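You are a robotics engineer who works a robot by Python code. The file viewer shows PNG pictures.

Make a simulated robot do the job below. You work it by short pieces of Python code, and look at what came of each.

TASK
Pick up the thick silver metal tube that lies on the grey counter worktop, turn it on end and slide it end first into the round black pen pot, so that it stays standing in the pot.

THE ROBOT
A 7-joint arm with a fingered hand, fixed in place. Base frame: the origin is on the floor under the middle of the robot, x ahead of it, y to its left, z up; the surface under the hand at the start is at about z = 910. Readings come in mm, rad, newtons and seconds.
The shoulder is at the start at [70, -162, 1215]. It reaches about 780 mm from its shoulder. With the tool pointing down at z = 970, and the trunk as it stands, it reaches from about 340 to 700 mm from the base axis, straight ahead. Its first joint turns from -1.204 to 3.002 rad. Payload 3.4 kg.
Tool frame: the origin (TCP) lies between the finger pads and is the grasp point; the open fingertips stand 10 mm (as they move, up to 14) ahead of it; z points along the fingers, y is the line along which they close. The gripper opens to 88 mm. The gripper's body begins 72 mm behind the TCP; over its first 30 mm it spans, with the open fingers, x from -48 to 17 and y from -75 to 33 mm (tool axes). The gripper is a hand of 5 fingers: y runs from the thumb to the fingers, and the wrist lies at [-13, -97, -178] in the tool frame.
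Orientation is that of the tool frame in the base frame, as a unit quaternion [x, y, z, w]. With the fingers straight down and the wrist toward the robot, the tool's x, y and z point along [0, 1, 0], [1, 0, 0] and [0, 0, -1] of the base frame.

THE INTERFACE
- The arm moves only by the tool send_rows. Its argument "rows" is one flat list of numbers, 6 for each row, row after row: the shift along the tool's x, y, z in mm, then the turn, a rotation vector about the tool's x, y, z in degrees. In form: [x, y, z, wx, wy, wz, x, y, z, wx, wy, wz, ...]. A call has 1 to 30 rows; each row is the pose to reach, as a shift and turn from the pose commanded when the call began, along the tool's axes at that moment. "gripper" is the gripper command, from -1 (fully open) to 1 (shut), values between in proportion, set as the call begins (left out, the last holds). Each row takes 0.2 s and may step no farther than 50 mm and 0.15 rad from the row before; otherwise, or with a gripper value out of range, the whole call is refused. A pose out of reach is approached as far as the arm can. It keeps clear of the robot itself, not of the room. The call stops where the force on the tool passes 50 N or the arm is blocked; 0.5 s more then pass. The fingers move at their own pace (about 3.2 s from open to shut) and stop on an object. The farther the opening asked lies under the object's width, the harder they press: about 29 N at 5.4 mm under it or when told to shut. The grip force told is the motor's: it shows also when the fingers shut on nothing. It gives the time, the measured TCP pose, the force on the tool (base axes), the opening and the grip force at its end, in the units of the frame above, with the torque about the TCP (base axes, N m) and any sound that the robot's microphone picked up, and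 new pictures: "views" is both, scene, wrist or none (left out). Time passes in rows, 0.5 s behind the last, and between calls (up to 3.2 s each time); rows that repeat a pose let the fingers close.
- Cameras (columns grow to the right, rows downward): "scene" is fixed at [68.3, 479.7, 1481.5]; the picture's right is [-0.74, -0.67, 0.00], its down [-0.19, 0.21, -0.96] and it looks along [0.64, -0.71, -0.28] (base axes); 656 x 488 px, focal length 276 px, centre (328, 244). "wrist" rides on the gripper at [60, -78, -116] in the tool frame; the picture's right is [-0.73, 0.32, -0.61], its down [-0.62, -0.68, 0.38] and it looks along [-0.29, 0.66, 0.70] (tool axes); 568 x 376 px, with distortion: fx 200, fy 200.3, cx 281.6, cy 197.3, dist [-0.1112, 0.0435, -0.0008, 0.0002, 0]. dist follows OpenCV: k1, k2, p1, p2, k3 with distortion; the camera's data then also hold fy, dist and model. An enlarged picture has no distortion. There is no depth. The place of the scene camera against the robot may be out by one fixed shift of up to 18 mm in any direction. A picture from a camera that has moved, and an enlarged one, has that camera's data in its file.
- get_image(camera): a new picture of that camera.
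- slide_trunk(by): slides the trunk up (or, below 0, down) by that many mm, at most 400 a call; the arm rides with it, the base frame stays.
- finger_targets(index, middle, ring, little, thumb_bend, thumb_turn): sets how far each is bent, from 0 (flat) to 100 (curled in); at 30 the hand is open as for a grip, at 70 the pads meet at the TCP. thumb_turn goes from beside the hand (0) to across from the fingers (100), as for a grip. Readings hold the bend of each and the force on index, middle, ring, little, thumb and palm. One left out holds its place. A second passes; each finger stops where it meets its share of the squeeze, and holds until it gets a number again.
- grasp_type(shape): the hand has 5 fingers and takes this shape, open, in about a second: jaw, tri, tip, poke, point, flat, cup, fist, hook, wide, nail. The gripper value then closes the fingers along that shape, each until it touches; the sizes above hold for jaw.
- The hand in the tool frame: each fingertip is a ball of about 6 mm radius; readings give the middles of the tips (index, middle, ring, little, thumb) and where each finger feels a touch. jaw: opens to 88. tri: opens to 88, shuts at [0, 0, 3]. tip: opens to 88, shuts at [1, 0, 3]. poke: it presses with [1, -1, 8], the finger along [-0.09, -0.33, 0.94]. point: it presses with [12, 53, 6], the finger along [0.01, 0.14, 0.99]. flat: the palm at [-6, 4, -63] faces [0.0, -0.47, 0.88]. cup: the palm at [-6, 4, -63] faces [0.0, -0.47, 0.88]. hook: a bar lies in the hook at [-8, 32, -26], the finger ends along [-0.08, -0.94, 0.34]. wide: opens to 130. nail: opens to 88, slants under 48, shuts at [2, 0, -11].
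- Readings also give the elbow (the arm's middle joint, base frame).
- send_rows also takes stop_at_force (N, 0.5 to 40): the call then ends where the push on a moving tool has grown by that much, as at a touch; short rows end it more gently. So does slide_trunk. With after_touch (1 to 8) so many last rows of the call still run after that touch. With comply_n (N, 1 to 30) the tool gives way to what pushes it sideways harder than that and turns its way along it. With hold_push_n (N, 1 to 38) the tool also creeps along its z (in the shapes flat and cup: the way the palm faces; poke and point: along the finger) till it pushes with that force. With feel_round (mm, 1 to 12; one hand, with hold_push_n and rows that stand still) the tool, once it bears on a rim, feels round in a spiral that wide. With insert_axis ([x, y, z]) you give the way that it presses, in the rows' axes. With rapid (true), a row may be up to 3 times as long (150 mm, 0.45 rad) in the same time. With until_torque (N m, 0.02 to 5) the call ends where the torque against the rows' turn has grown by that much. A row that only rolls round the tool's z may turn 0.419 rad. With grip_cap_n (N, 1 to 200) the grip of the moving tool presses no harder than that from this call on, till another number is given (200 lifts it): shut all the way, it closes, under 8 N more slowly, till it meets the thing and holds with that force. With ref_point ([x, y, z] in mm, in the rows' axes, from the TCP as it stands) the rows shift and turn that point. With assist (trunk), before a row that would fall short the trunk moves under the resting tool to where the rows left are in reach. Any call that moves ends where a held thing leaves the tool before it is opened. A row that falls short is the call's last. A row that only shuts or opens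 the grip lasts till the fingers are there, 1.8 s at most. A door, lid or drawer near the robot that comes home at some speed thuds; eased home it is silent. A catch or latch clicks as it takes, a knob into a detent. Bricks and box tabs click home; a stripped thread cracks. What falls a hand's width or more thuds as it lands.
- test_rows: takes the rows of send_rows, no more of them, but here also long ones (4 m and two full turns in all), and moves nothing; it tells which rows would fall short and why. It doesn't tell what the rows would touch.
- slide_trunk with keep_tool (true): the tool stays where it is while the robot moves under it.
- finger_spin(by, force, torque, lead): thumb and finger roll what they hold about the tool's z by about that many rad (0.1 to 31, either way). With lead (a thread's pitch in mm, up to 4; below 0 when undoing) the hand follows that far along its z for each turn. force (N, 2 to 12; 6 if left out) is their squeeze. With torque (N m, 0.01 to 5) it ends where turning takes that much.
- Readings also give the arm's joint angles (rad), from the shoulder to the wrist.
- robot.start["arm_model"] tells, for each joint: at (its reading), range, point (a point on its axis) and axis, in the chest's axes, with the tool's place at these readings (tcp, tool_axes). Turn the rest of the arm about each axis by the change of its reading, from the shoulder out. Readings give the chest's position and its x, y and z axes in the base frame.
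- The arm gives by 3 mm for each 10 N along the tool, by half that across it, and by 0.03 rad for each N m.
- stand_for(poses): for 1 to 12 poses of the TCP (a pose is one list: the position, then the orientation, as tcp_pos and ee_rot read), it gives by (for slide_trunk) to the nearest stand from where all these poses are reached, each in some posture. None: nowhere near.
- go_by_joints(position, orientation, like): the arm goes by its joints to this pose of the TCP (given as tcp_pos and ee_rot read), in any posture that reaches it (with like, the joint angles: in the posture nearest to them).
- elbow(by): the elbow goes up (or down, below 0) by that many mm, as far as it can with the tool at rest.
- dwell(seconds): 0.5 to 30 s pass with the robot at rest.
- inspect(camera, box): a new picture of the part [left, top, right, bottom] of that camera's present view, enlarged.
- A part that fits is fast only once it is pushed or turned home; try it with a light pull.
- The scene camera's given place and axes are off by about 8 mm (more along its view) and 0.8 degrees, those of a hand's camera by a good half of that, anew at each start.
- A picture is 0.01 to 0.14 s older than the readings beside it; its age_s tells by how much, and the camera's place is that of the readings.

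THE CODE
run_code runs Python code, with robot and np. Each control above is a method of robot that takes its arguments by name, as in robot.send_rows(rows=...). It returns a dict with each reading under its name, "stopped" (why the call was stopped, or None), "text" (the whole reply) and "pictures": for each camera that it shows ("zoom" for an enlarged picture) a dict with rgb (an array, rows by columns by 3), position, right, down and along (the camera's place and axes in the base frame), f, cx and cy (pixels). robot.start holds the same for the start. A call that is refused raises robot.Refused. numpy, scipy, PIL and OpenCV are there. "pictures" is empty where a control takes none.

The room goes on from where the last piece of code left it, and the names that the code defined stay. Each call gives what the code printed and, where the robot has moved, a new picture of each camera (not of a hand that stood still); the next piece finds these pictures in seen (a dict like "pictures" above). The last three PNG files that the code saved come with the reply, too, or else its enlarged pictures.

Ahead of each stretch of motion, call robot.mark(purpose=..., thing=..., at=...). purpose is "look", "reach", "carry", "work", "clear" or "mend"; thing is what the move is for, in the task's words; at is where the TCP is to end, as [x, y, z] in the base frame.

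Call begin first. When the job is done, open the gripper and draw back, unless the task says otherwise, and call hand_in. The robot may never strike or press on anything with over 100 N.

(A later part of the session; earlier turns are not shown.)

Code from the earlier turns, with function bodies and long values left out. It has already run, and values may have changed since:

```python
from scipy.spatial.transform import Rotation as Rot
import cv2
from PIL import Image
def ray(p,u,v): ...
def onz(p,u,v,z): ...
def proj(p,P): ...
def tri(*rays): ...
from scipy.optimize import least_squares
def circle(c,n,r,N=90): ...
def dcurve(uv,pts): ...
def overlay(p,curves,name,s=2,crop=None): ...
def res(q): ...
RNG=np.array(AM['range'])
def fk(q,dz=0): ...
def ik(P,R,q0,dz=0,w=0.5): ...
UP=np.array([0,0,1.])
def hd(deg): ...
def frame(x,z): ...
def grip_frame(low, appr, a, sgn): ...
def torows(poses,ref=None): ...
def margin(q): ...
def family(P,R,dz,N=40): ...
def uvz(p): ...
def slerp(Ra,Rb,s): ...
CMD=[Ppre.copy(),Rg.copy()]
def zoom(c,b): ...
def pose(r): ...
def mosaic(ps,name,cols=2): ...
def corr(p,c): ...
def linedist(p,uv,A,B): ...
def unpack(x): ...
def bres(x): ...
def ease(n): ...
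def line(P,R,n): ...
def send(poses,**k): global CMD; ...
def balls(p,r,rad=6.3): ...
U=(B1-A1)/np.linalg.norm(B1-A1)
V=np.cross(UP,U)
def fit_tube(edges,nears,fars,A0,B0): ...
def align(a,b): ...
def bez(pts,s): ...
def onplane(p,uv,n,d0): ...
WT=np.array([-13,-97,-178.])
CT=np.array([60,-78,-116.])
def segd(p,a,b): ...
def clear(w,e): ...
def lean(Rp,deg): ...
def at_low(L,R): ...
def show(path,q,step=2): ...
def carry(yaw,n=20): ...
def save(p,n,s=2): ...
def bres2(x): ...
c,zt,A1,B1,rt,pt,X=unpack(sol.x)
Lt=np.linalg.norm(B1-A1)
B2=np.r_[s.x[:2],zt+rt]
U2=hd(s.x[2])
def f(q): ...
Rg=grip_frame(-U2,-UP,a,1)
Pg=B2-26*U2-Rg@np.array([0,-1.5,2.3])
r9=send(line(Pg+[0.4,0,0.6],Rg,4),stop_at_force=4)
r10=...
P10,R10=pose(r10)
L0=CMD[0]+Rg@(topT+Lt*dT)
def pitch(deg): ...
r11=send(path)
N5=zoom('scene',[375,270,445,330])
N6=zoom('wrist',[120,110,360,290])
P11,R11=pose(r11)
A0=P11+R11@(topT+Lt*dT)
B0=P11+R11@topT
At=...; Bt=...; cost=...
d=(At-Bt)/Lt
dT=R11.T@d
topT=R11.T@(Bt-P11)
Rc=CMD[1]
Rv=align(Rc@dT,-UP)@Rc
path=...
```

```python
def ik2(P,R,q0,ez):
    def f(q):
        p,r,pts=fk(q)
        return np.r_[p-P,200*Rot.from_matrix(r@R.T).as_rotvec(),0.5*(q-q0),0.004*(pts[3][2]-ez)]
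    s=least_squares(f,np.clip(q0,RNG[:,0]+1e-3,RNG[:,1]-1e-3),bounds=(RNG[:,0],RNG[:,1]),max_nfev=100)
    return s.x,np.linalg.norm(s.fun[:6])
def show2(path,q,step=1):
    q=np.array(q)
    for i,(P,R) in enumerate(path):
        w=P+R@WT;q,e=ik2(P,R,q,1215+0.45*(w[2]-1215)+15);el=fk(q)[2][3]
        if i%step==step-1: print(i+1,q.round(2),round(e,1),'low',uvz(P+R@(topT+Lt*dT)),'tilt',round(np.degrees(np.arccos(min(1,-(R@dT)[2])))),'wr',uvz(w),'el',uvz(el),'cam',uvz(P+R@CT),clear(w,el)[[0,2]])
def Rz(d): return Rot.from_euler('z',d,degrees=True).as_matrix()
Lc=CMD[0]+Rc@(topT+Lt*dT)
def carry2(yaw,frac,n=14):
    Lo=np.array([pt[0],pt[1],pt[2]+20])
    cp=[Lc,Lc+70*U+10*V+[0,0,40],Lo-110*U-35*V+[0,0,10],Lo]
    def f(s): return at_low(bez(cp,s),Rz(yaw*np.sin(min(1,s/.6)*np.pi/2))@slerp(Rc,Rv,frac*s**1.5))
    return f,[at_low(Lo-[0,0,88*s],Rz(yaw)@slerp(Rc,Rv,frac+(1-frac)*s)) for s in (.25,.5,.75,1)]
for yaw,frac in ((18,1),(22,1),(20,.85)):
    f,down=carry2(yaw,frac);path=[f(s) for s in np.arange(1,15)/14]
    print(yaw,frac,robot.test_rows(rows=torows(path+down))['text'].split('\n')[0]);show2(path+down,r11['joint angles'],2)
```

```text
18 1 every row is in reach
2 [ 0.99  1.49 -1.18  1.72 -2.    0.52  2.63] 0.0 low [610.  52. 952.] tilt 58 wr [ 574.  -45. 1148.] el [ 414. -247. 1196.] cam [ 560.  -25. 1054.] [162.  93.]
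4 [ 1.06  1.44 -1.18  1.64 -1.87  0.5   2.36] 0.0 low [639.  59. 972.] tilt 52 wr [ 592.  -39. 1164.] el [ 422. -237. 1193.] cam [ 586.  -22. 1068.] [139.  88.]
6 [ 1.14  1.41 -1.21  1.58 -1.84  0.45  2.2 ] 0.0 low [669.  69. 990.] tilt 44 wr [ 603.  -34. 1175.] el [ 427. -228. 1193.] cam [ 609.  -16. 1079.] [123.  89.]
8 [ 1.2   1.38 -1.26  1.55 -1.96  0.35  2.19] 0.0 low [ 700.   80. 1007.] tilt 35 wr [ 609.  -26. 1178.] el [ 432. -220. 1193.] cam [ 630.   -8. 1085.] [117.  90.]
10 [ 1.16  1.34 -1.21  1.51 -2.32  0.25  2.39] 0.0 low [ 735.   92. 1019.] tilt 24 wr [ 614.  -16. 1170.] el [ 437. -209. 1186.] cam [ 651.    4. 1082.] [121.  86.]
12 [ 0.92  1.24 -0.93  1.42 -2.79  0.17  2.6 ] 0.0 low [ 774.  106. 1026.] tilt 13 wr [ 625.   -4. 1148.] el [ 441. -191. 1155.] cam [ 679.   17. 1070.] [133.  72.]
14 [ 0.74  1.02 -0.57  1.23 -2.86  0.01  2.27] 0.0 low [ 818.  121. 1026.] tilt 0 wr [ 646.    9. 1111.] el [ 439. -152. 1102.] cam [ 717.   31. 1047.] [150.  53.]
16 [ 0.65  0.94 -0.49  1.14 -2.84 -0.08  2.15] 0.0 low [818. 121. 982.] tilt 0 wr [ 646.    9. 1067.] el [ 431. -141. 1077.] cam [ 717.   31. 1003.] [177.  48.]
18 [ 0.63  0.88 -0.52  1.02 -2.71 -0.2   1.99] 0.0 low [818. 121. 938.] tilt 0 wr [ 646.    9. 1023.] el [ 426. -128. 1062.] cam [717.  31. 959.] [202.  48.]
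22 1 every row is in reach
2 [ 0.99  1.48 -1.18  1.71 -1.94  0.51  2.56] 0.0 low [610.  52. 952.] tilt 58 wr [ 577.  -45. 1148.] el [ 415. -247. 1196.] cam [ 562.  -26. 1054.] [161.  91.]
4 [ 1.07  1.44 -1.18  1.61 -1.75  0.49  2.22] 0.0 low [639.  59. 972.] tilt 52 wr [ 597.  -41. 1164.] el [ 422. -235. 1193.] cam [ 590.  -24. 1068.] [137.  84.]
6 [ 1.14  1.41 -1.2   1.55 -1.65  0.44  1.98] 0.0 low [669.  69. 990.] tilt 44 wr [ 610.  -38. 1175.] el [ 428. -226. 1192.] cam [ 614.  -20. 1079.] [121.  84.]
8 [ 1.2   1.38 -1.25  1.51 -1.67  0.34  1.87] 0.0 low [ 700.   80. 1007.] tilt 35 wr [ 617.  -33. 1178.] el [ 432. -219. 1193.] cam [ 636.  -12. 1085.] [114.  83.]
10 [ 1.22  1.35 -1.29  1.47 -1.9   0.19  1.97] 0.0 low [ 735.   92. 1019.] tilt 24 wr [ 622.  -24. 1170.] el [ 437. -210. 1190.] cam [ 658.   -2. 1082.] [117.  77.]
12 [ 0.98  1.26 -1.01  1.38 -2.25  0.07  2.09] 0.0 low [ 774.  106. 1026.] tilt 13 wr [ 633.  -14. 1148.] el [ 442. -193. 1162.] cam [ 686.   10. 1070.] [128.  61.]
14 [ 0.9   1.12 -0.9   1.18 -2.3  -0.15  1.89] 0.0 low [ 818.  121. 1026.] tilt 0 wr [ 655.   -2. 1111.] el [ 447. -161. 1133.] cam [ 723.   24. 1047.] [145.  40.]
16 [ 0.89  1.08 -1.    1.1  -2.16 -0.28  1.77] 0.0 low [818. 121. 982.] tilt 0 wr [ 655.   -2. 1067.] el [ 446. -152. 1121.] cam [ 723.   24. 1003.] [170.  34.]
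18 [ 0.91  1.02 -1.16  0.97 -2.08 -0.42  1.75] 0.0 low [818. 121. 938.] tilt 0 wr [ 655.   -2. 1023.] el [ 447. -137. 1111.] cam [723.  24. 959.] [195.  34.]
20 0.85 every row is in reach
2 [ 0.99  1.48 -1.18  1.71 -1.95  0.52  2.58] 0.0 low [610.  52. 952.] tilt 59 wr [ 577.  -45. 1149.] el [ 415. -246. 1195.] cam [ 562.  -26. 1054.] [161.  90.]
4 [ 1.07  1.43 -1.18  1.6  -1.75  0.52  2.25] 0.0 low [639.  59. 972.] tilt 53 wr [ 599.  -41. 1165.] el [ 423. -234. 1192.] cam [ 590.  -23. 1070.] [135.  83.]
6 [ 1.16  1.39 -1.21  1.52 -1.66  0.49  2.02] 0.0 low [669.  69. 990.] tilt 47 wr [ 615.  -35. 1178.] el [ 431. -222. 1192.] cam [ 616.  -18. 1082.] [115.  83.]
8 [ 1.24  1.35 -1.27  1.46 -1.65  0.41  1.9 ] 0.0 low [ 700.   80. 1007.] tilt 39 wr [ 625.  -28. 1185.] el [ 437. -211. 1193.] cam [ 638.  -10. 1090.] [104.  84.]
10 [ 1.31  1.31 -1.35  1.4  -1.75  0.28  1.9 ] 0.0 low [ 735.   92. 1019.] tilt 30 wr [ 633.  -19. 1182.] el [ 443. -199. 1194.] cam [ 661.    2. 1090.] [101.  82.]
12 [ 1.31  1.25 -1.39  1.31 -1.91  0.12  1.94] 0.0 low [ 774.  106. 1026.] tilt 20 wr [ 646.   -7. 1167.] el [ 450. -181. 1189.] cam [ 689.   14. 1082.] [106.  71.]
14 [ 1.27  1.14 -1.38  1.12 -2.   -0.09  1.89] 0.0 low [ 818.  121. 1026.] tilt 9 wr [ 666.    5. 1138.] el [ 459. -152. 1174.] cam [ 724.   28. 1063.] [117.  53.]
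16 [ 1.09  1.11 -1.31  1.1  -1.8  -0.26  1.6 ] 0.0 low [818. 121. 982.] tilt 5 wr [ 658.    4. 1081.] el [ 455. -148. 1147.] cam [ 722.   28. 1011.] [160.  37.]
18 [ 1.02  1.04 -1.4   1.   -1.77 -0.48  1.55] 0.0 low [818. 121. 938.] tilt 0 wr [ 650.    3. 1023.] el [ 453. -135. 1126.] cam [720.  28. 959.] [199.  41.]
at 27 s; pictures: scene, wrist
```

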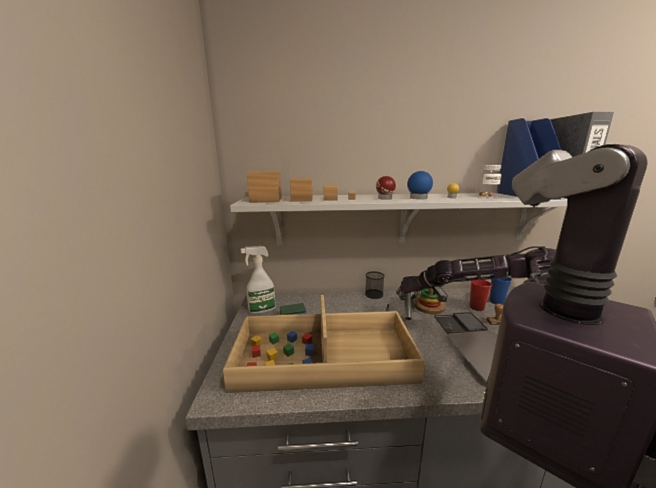

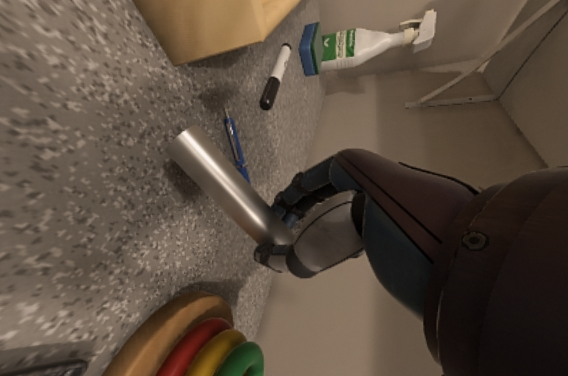

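```python
f,down=carry2(20,.85)
ss=np.arange(1,19)/18;ss=0.6*ease(18)+0.4*ss
path=[f(s) for s in ss]
robot.mark(purpose='carry',thing='thick silver metal tube',at=[float(x) for x in down[-1][0]])
r12=send(path);print(CMD[0])
O1=zoom('scene',[350,235,440,305]);O2=zoom('wrist',[60,20,380,290]);O3=zoom('scene',[340,220,540,370])
```

```text
None t: 31.9
tcp_pos: [675.3, -496.1, 1117.8]
ee_rot: [0.206, 0.682, -0.241, 0.659]
contact_force: [-0.1, 0.1, 0.4]
ft_torque: [0.02, 0.0, -0.01]
finger_gap: 17.2
gripper_force: 12.3
shape: tri
bend: [63.0, 63.0, 100.0, 100.0, 58.0, 100.0]
finger forces: [5.2, 7.4, 0.0, 0.1, 12.8, 0.0]
fingertips: [[8.3, 12.5, 3.0], [-7.3, 13.1, 4.6], [-21.0, -4.3, -55.2], [-31.3, -4.1, -59.4], [1.9, -19.0, 1.8]]
touch: [[7.8, 9.8, 2.4], [-6.2, 9.0, 4.4], -, -, [1.0, -15.1, 1.6]]
joint angles: [0.935, 1.072, -0.792, 1.143, -1.428, 0.12, 1.04]
elbow: [215.1, -424.0, 1132.0]
joints allow a turn about the tool's z of: [4.712, -3.142]
trunk travel left (down, up): [-702.0, 238.0]
chest position: [0.3, -4.1, 1215.6]
chest axes: [[1.0, 0.0, -0.0007], [0.0, 1.0, 0.0025], [0.0007, -0.0025, 1.0]]
[ 675.631 -495.519 1116.82 ]
at 32 s; pictures: scene, wrist, 125_zoom.png, 126_zoom.png, 127_zoom.png
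```

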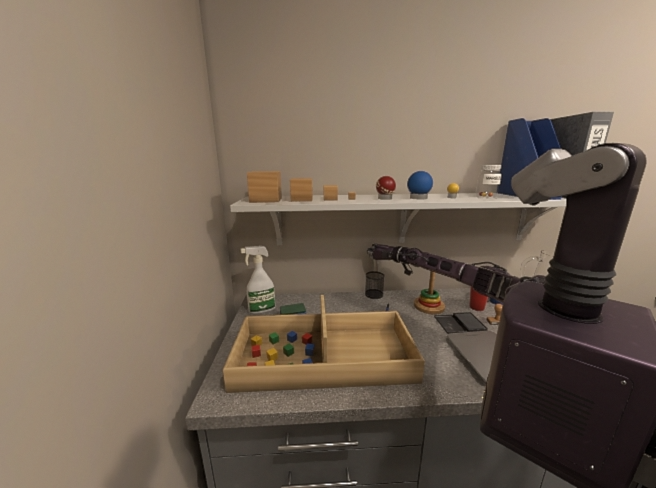

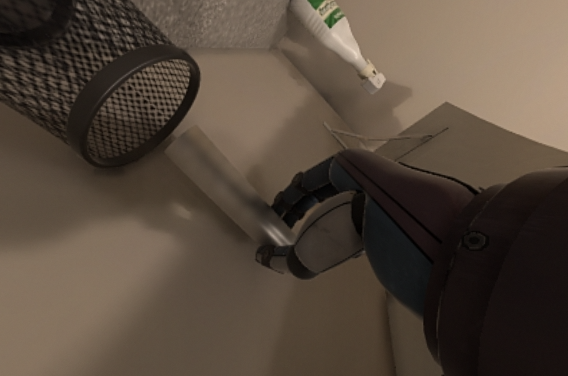

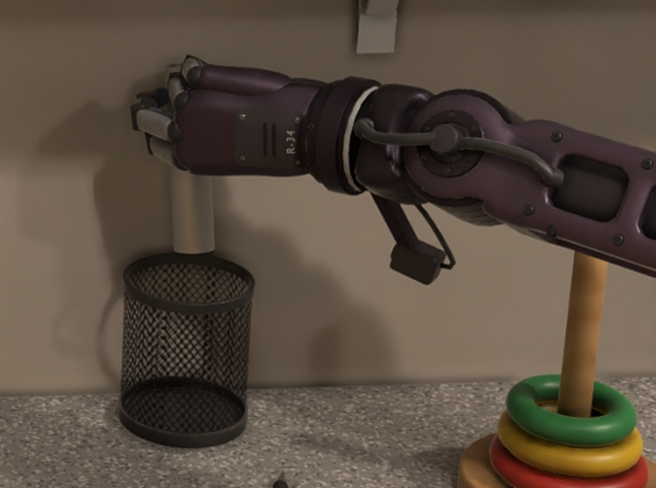

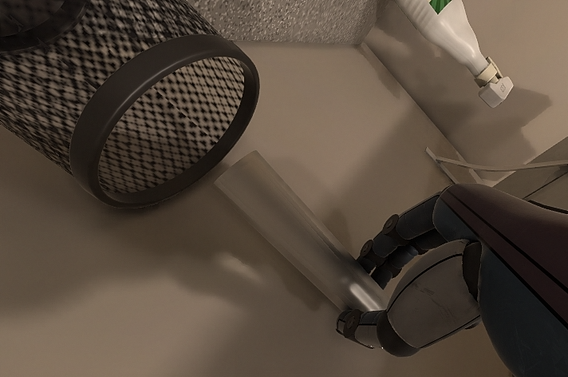

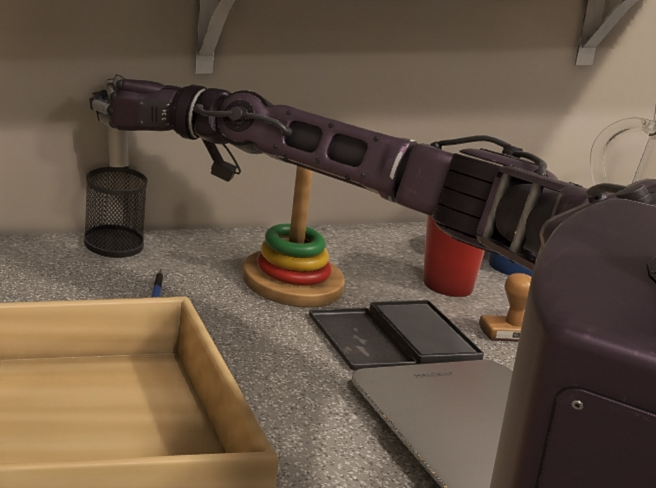

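```python
P12,R12=pose(r12)
A0=P12+R12@(topT+Lt*dT);B0=P12+R12@topT
At,Bt,cost=fit_tube([(O2,[(256,150),(305,204),(353,258),(215,183),(280,250),(338,308)]),(O1,[(171,180),(174,248),(212,180),(215,248)])],[(O1,[(176,249),(194,254),(213,250)]),(O2,[(215,182),(234,164),(255,150)])],[],A0,B0)
d=(At-Bt)/Lt;print(A0,At,Bt,cost,'tool dir',R12.T@d,'top in tool',R12.T@(Bt-P12))
O4=zoom('wrist',[55,30,235,180])
for p,n in ((O1,'a.png'),(O4,'b.png')):
    pc=corr(p,c);overlay(pc,[circle(At,d,rt),circle([pt[0],pt[1],pt[2]],UP,pt[3]),circle([pt[0],pt[1],pt[2]-8],UP,pt[3])]+balls(pc,r12),n)
```

```text
[ 664.919 -491.97  1027.15 ] [ 660.864 -490.145 1028.486] [ 680.617 -503.06  1141.497] 4.432184570701633 tool dir [ 0.981  0.043 -0.189] top in tool [-23.647  -3.734   8.07 ]
at 32 s; pictures: a.png, b.png
```

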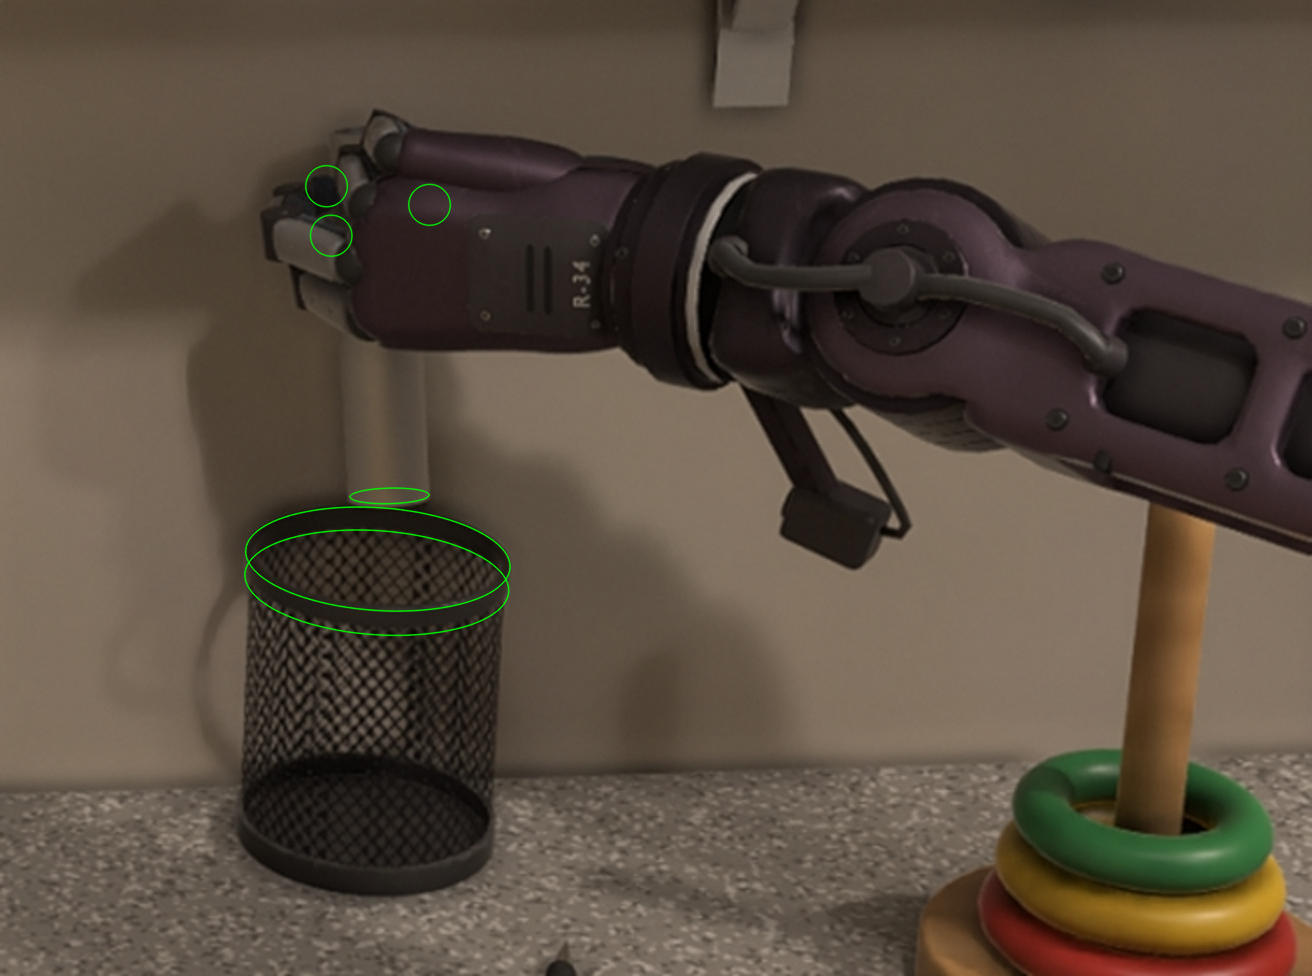

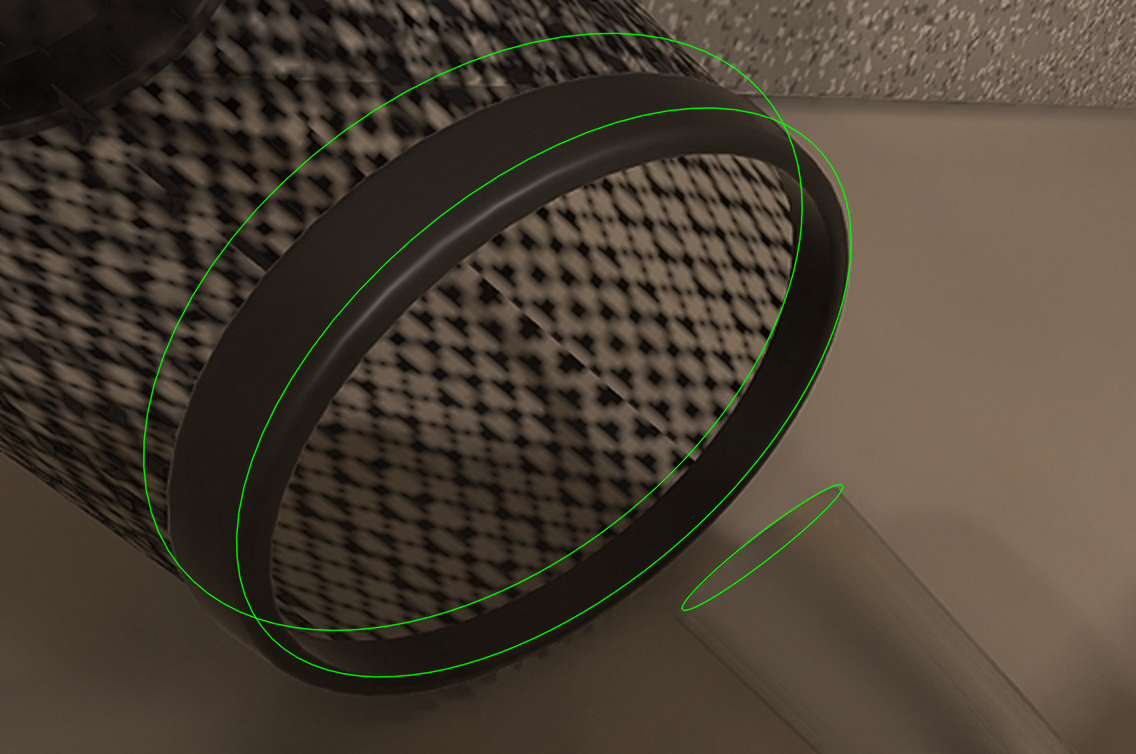

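```python
dT=np.array([0.985,0.053,-0.16]);dT/=np.linalg.norm(dT);topT=np.array([-23.3,-4.3,7.4])
Rc=CMD[1];Rf=align(Rc@dT,-UP)@Rc
hz=Rf[:,2].copy();hz[2]=0;hz/=np.linalg.norm(hz);hy=np.cross(UP,hz)
PC=np.array([pt[0],pt[1],0])-1.2*V+0.8*U;RIM=1007.4
Lf=PC-8*hz+4*hy;Lf[2]=RIM+24+(Rf@(topT+Lt*dT))[2]
Lc=CMD[0]+Rc@(topT+Lt*dT)
path=[at_low(Lc+(Lf-Lc)*s,slerp(Rc,Rf,min(1,s/.85))) for s in np.arange(1,13)/12]
show2(path,r12['joint angles'],3)
t=robot.test_rows(rows=torows(path))['text'];print(t)
if t.startswith('every row'):
    robot.mark(purpose='carry',thing='thick silver metal tube',at=[float(x) for x in path[-1][0]])
    r13=send(path,stop_at_force=3);print(CMD[0])
    O5=zoom('scene',[350,255,430,315]);O6=zoom('wrist',[110,70,400,320])
```

```text
3 [ 0.78  1.01 -0.61  1.13 -1.08  0.11  0.55] 0.0 low [ 815.  120. 1005.] tilt 7 wr [ 659.    4. 1108.] el [ 443. -144. 1106.] cam [ 721.   28. 1036.] [143.  42.]
6 [ 0.65  0.92 -0.41  1.13 -0.83  0.13  0.14] 0.0 low [813. 121. 983.] tilt 4 wr [ 653.    4. 1077.] el [ 431. -137. 1076.] cam [ 718.   29. 1009.] [166.  40.]
9 [ 0.57  0.84 -0.28  1.1  -0.56  0.18 -0.27] 0.0 low [812. 122. 962.] tilt 1 wr [ 647.    4. 1046.] el [ 420. -128. 1051.] cam [715.  29. 982.] [189.  43.]
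12 [ 0.55  0.81 -0.28  1.05 -0.26  0.23 -0.61] 0.0 low [810. 122. 940.] tilt 0 wr [ 643.    4. 1021.] el [ 415. -123. 1042.] cam [713.  29. 958.] [206.  45.]
every row is in reach
fingertips at the last pose, as now bent (base frame): [[670.0, -473.0, 1024.0], [669.0, -472.0, 1039.0], [611.0, -448.0, 1044.0], [607.0, -445.0, 1053.0], [649.0, -497.0, 1033.0]]
None t: 36.6
tcp_pos: [658.8, -481.2, 1033.4]
ee_rot: [0.187, 0.619, -0.259, 0.717]
contact_force: [-0.2, -0.7, -0.5]
ft_torque: [-0.01, -0.01, -0.02]
finger_gap: 17.1
gripper_force: 12.2
shape: tri
bend: [63.0, 63.0, 100.0, 100.0, 58.0, 100.0]
finger forces: [6.0, 5.9, 0.0, 0.0, 12.3, 0.0]
fingertips: [[7.3, 13.8, 3.3], [-8.2, 13.3, 4.4], [-21.0, -4.3, -55.2], [-31.3, -4.1, -59.4], [1.9, -19.0, 1.8]]
touch: [[6.7, 9.8, 1.9], [-8.3, 10.0, 3.2], -, -, [-0.1, -14.8, 2.3]]
joint angles: [0.51, 0.635, 0.082, 1.075, -1.141, 0.36, -0.03]
elbow: [215.5, -344.4, 1012.8]
joints allow a turn about the tool's z of: [1.047, -0.175]
trunk travel left (down, up): [-702.0, 238.0]
chest position: [0.4, -3.8, 1215.6]
chest axes: [[1.0, 0.0, -0.0008], [0.0, 1.0, 0.0023], [0.0008, -0.0023, 1.0]]
[ 659.731 -480.366 1031.4  ]
at 37 s; pictures: scene, wrist, 132_zoom.png, 133_zoom.png
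```

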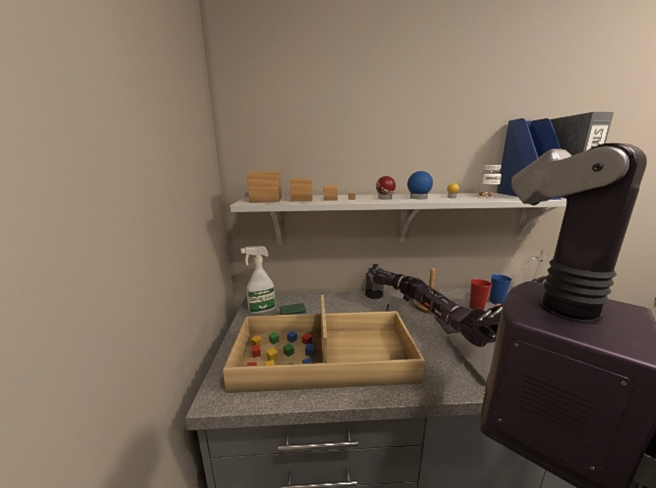

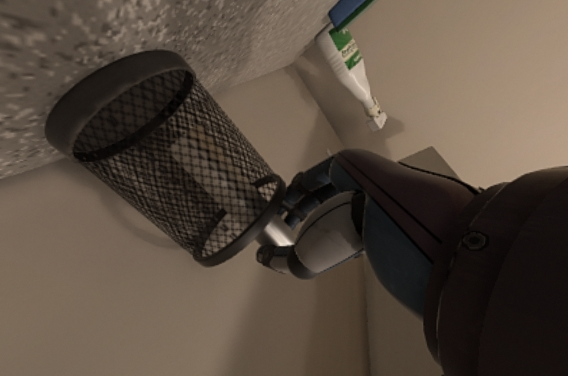

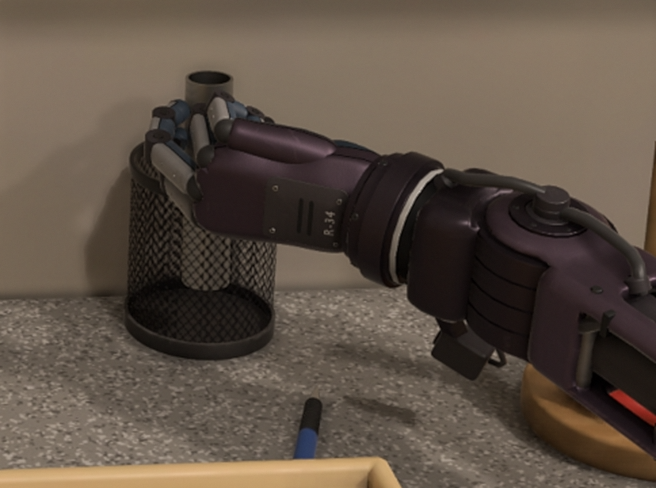

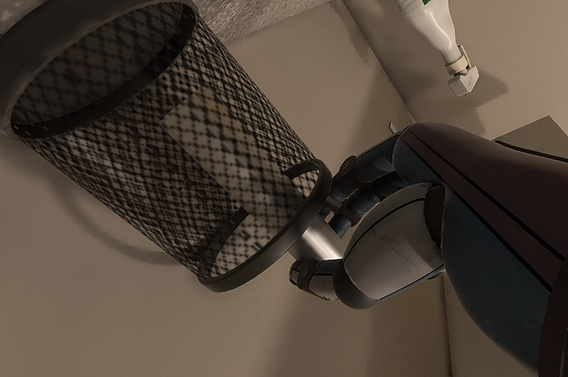

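```python
P13,R13=pose(r13)
A0=P13+R13@(topT+Lt*dT);B0=P13+R13@topT
O7=zoom('wrist',[245,150,345,245])
At,Bt,cost=fit_tube([(O6,[(162,121),(199,93),(342,247)]),(O5,[(185,85),(234,85),(181,270),(230,275)])],[(O5,[(184,285),(205,291),(227,286)]),(O6,[(161,120),(178,104),(198,92)])],[(O5,[(186,77),(209,70),(233,78),(210,86)])],A0,B0)
d=(At-Bt)/Lt;print(A0,B0,At,Bt,cost,d,'tool dir',R13.T@d)
im=np.clip(O7['rgb'].astype(float)**0.7*5.5,0,255).astype(np.uint8);Image.fromarray(cv2.resize(im,None,fx=2,fy=2)).save('b.png')
pc=corr(O5,c);overlay(pc,[circle(A0,UP,rt),circle(B0,UP,rt),circle([pt[0],pt[1],zt],UP,pt[3])],'a.png')
pc=corr(O6,c);overlay(pc,[circle(A0,UP,rt),circle(B0,UP,rt),circle(PC+[0,0,zt],UP,pt[3]),circle(PC+[0,0,RIM],UP,pt[3])]+balls(pc,r13),'c.png')
```

```text
[ 660.077 -485.887  942.34 ] [ 659.758 -485.72  1057.788] [ 658.578 -486.047  940.665] [ 662.583 -487.633 1056.034] 27.435160060438132 [-0.035  0.014 -0.999] tool dir [ 0.979  0.042 -0.199]
at 37 s; pictures: b.png, a.png, c.png
```

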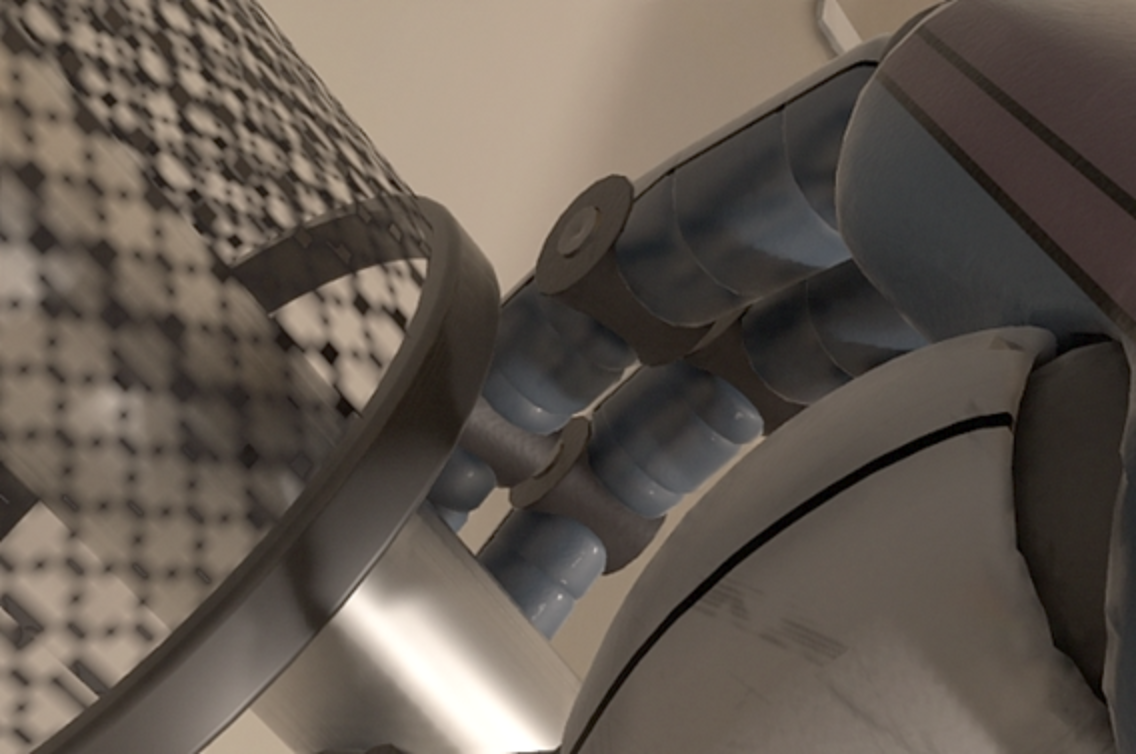

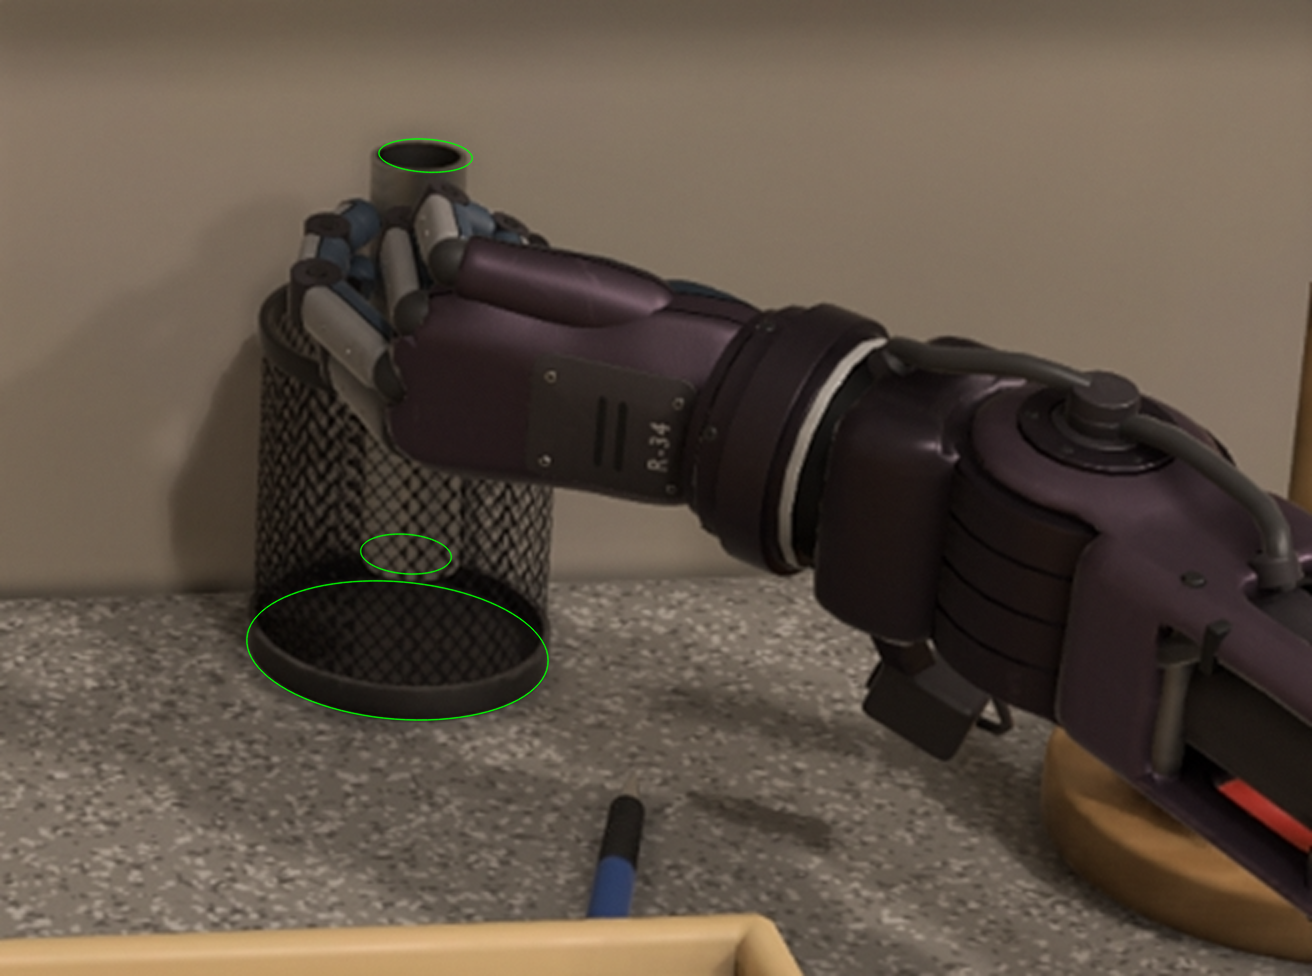

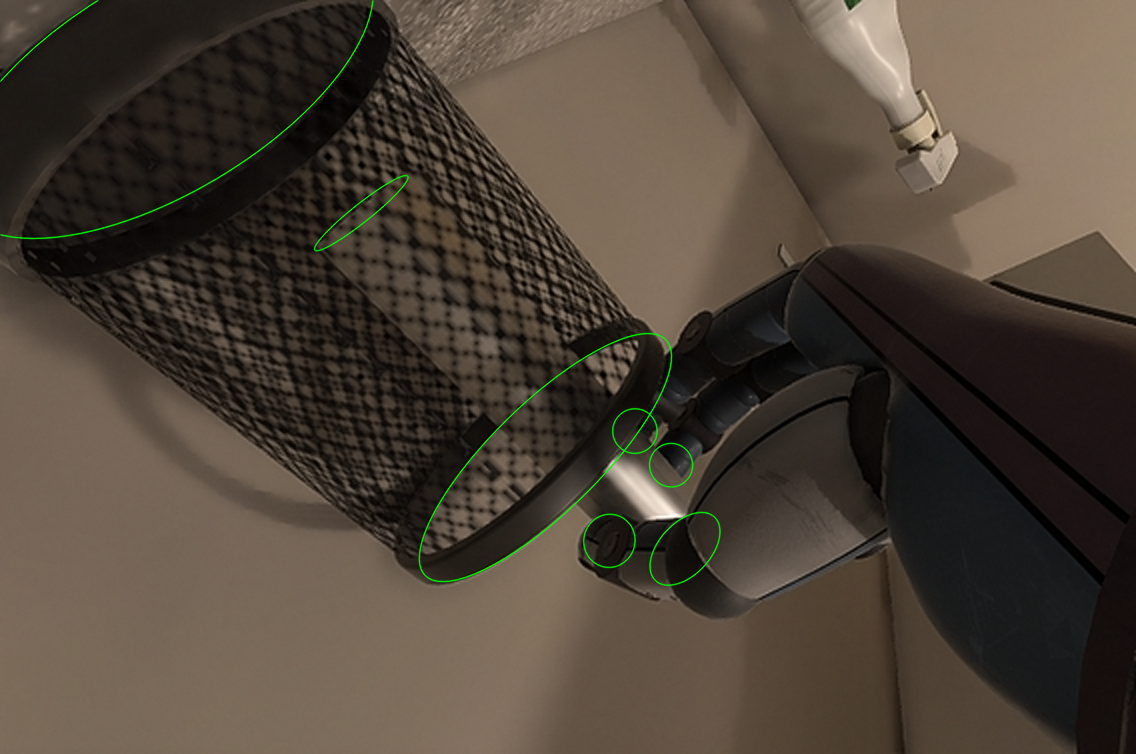

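```python
Pr=CMD[0]-[0,0,1.5]
robot.mark(purpose='clear',thing='thick silver metal tube',at=[float(x) for x in Pr])
r14=send([(Pr,CMD[1])]*4,gripper=0.36)
Q1=zoom('scene',[350,255,430,315]);Q2=zoom('wrist',[30,30,380,300])
```

```text
None t: 37.8
tcp_pos: [657.4, -480.7, 1031.6]
ee_rot: [0.186, 0.619, -0.258, 0.718]
contact_force: [0.0, 0.3, 0.3]
mean force: [0.34, -0.07, -0.09]
ft_torque: [0.03, -0.03, -0.02]
finger_gap: 29.0
gripper_force: 0.1
shape: tri
bend: [57.0, 57.0, 98.0, 99.0, 57.0, 100.0]
finger forces: [0.0, 0.0, 0.0, 0.0, 0.0, 0.0]
fingertips: [[7.8, 20.0, 2.4], [-7.4, 19.8, 3.8], [-21.9, -4.7, -50.1], [-31.7, -6.2, -54.7], [-0.4, -22.1, 2.9]]
joint angles: [0.513, 0.628, 0.089, 1.066, -1.138, 0.367, -0.045]
elbow: [215.0, -344.9, 1014.5]
joints allow a turn about the tool's z of: [0.873, -0.175]
trunk travel left (down, up): [-702.0, 238.0]
chest position: [0.4, -3.7, 1215.6]
chest axes: [[1.0, 0.0, -0.0007], [0.0, 1.0, 0.0022], [0.0007, -0.0022, 1.0]]
at 38 s; pictures: scene, wrist, 137_zoom.png, 138_zoom.png
```

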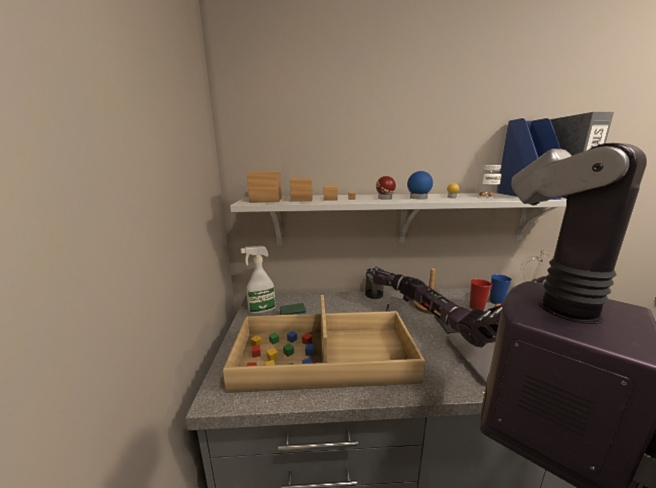

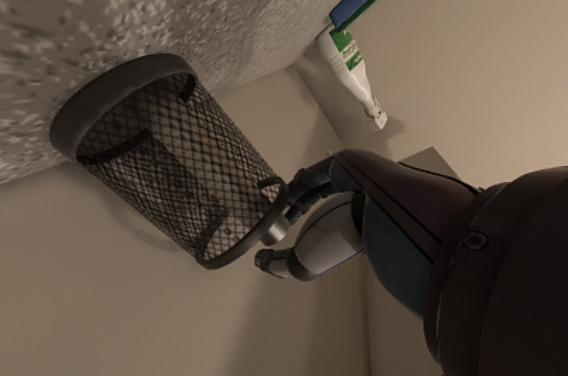

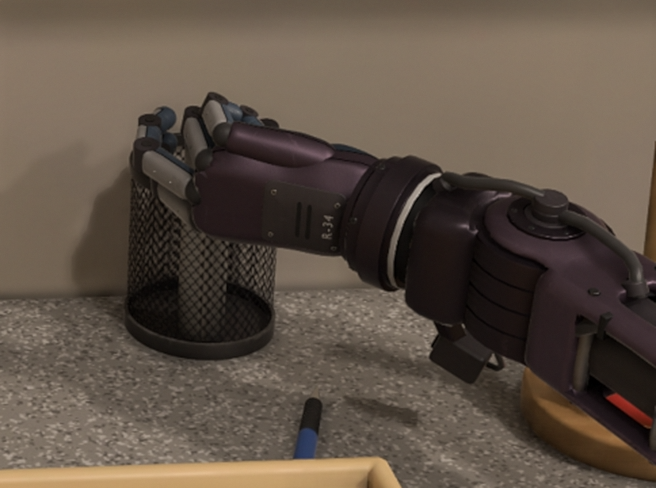

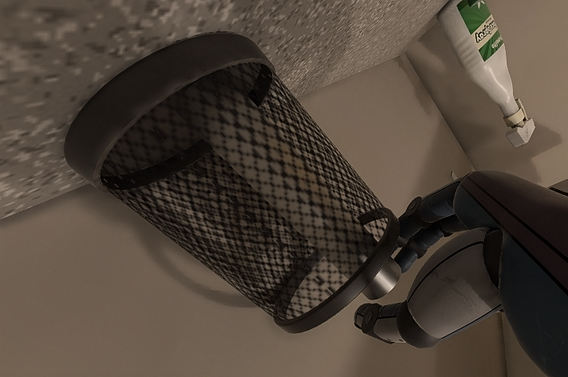

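```python
P=CMD[0];Rc=CMD[1]
Pe=P-135*U-25*V+[0,0,105];Re=Rot.from_rotvec(V*np.radians(25)).as_matrix()@Rz(8)@Rc
cp=[P,P+[0,0,70],P+[0,0,100]-30*U,Pe]
path=[(bez(cp,s),slerp(Rc,Re,s*s)) for s in ease(14)]
show2(path,r14['joint angles'],2)
t=robot.test_rows(rows=torows(path))['text'];print(t)
if t.startswith('every row'):
    robot.mark(purpose='clear',thing='thick silver metal tube',at=[float(x) for x in Pe])
    r15=send(path,gripper=-1)
    Q3=zoom('scene',[340,260,420,320]);Q4=zoom('scene',[340,250,520,390])
```

```text
2 [ 0.52  0.74 -0.11  1.08 -0.82  0.26 -0.17] 0.0 low [810. 122. 950.] tilt 0 wr [ 643.    4. 1031.] el [ 409. -113. 1031.] cam [713.  29. 968.] [200.  46.]
4 [ 0.55  0.88 -0.31  1.18 -0.57  0.13 -0.21] 0.0 low [805. 122. 976.] tilt 1 wr [ 640.    3. 1059.] el [ 420. -140. 1057.] cam [709.  29. 995.] [187.  47.]
6 [ 0.6   1.05 -0.5   1.33 -0.42  0.01 -0.12] 0.0 low [ 788.  121. 1004.] tilt 4 wr [ 629.   -1. 1095.] el [ 429. -171. 1093.] cam [ 694.   26. 1027.] [174.  52.]
8 [ 0.7   1.25 -0.73  1.51 -0.3  -0.11  0.05] 0.0 low [ 753.  117. 1026.] tilt 9 wr [ 607.  -10. 1130.] el [ 431. -204. 1140.] cam [ 665.   20. 1057.] [158.  72.]
10 [ 0.88  1.42 -0.97  1.71 -0.09 -0.17  0.07] 0.0 low [ 704.  110. 1040.] tilt 16 wr [ 576.  -23. 1160.] el [ 422. -234. 1182.] cam [ 624.    9. 1081.] [149. 103.]
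12 [ 0.97  1.53 -1.07  1.87  0.19 -0.2  -0.05] 0.0 low [ 658.  102. 1048.] tilt 22 wr [ 548.  -36. 1179.] el [ 408. -257. 1205.] cam [ 586.   -2. 1096.] [152. 132.]
14 [ 0.97  1.58 -1.07  1.93  0.3  -0.2  -0.1 ] 0.0 low [ 637.   98. 1051.] tilt 25 wr [ 536.  -42. 1187.] el [ 401. -266. 1213.] cam [ 569.   -8. 1102.] [156. 145.]
every row is in reach
fingertips at the last pose, as now bent (base frame): [[556.0, -385.0, 1128.0], [559.0, -388.0, 1143.0], [504.0, -388.0, 1168.0], [501.0, -388.0, 1179.0], [537.0, -423.0, 1133.0]]
None t: 41.6
tcp_pos: [544.4, -401.9, 1135.3]
ee_rot: [0.221, 0.759, -0.129, 0.598]
contact_force: [-0.2, -0.1, 1.0]
ft_torque: [-0.01, 0.05, 0.01]
finger_gap: 87.1
gripper_force: 0.1
shape: tri
bend: [31.0, 30.0, 95.0, 97.0, 30.0, 97.0]
finger forces: [0.0, 0.0, 0.0, 0.0, 0.0, 0.0]
fingertips: [[7.0, 48.0, 2.9], [-7.1, 50.4, 3.0], [-20.9, -5.6, -47.0], [-30.4, -6.9, -52.4], [0.2, -50.1, 0.7]]
joint angles: [1.346, 1.583, -1.449, 1.951, 0.278, -0.22, -0.079]
elbow: [94.9, -470.6, 1214.9]
joints allow a turn about the tool's z of: [0.0, 0.0]
trunk travel left (down, up): [-702.0, 238.0]
chest position: [0.3, -3.2, 1215.4]
chest axes: [[1.0, 0.0, -0.0002], [0.0, 1.0, 0.0025], [0.0002, -0.0025, 1.0]]
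at 42 s; pictures: scene, wrist, 142_zoom.png, 143_zoom.png
```

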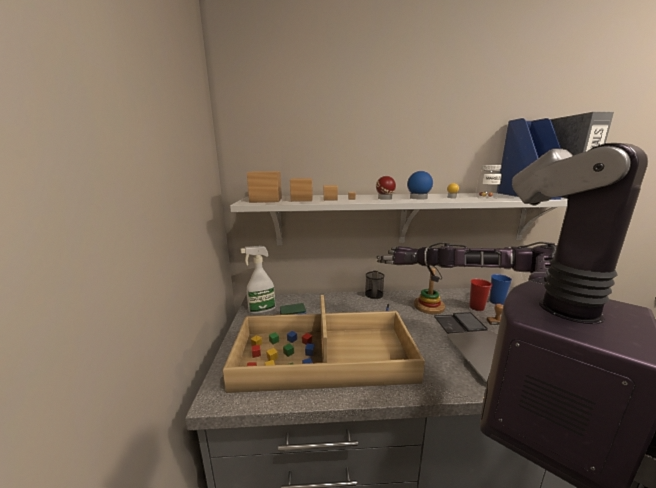

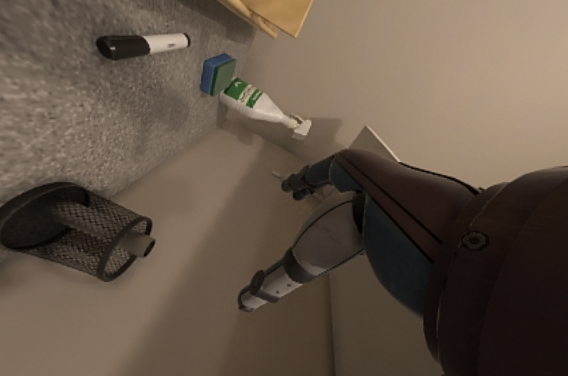

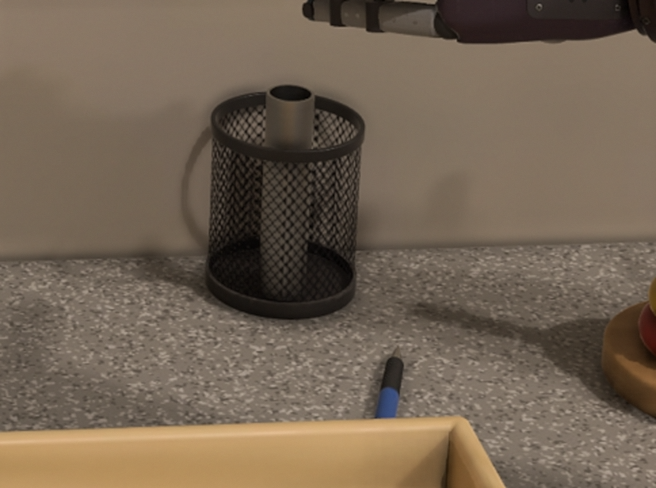

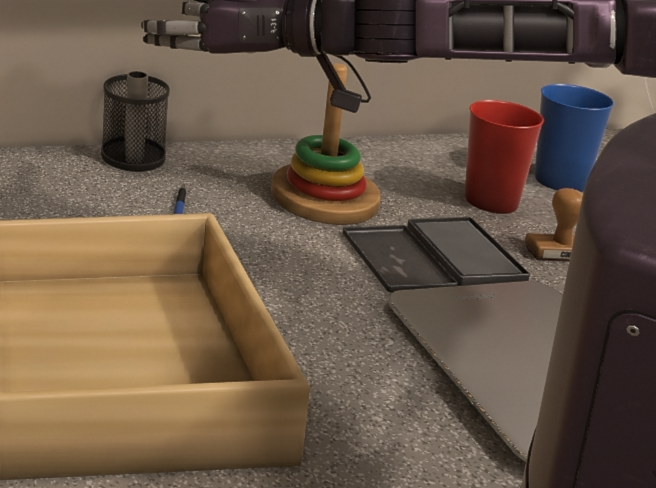

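Request:
hand_in()

```text
Handed in.
```

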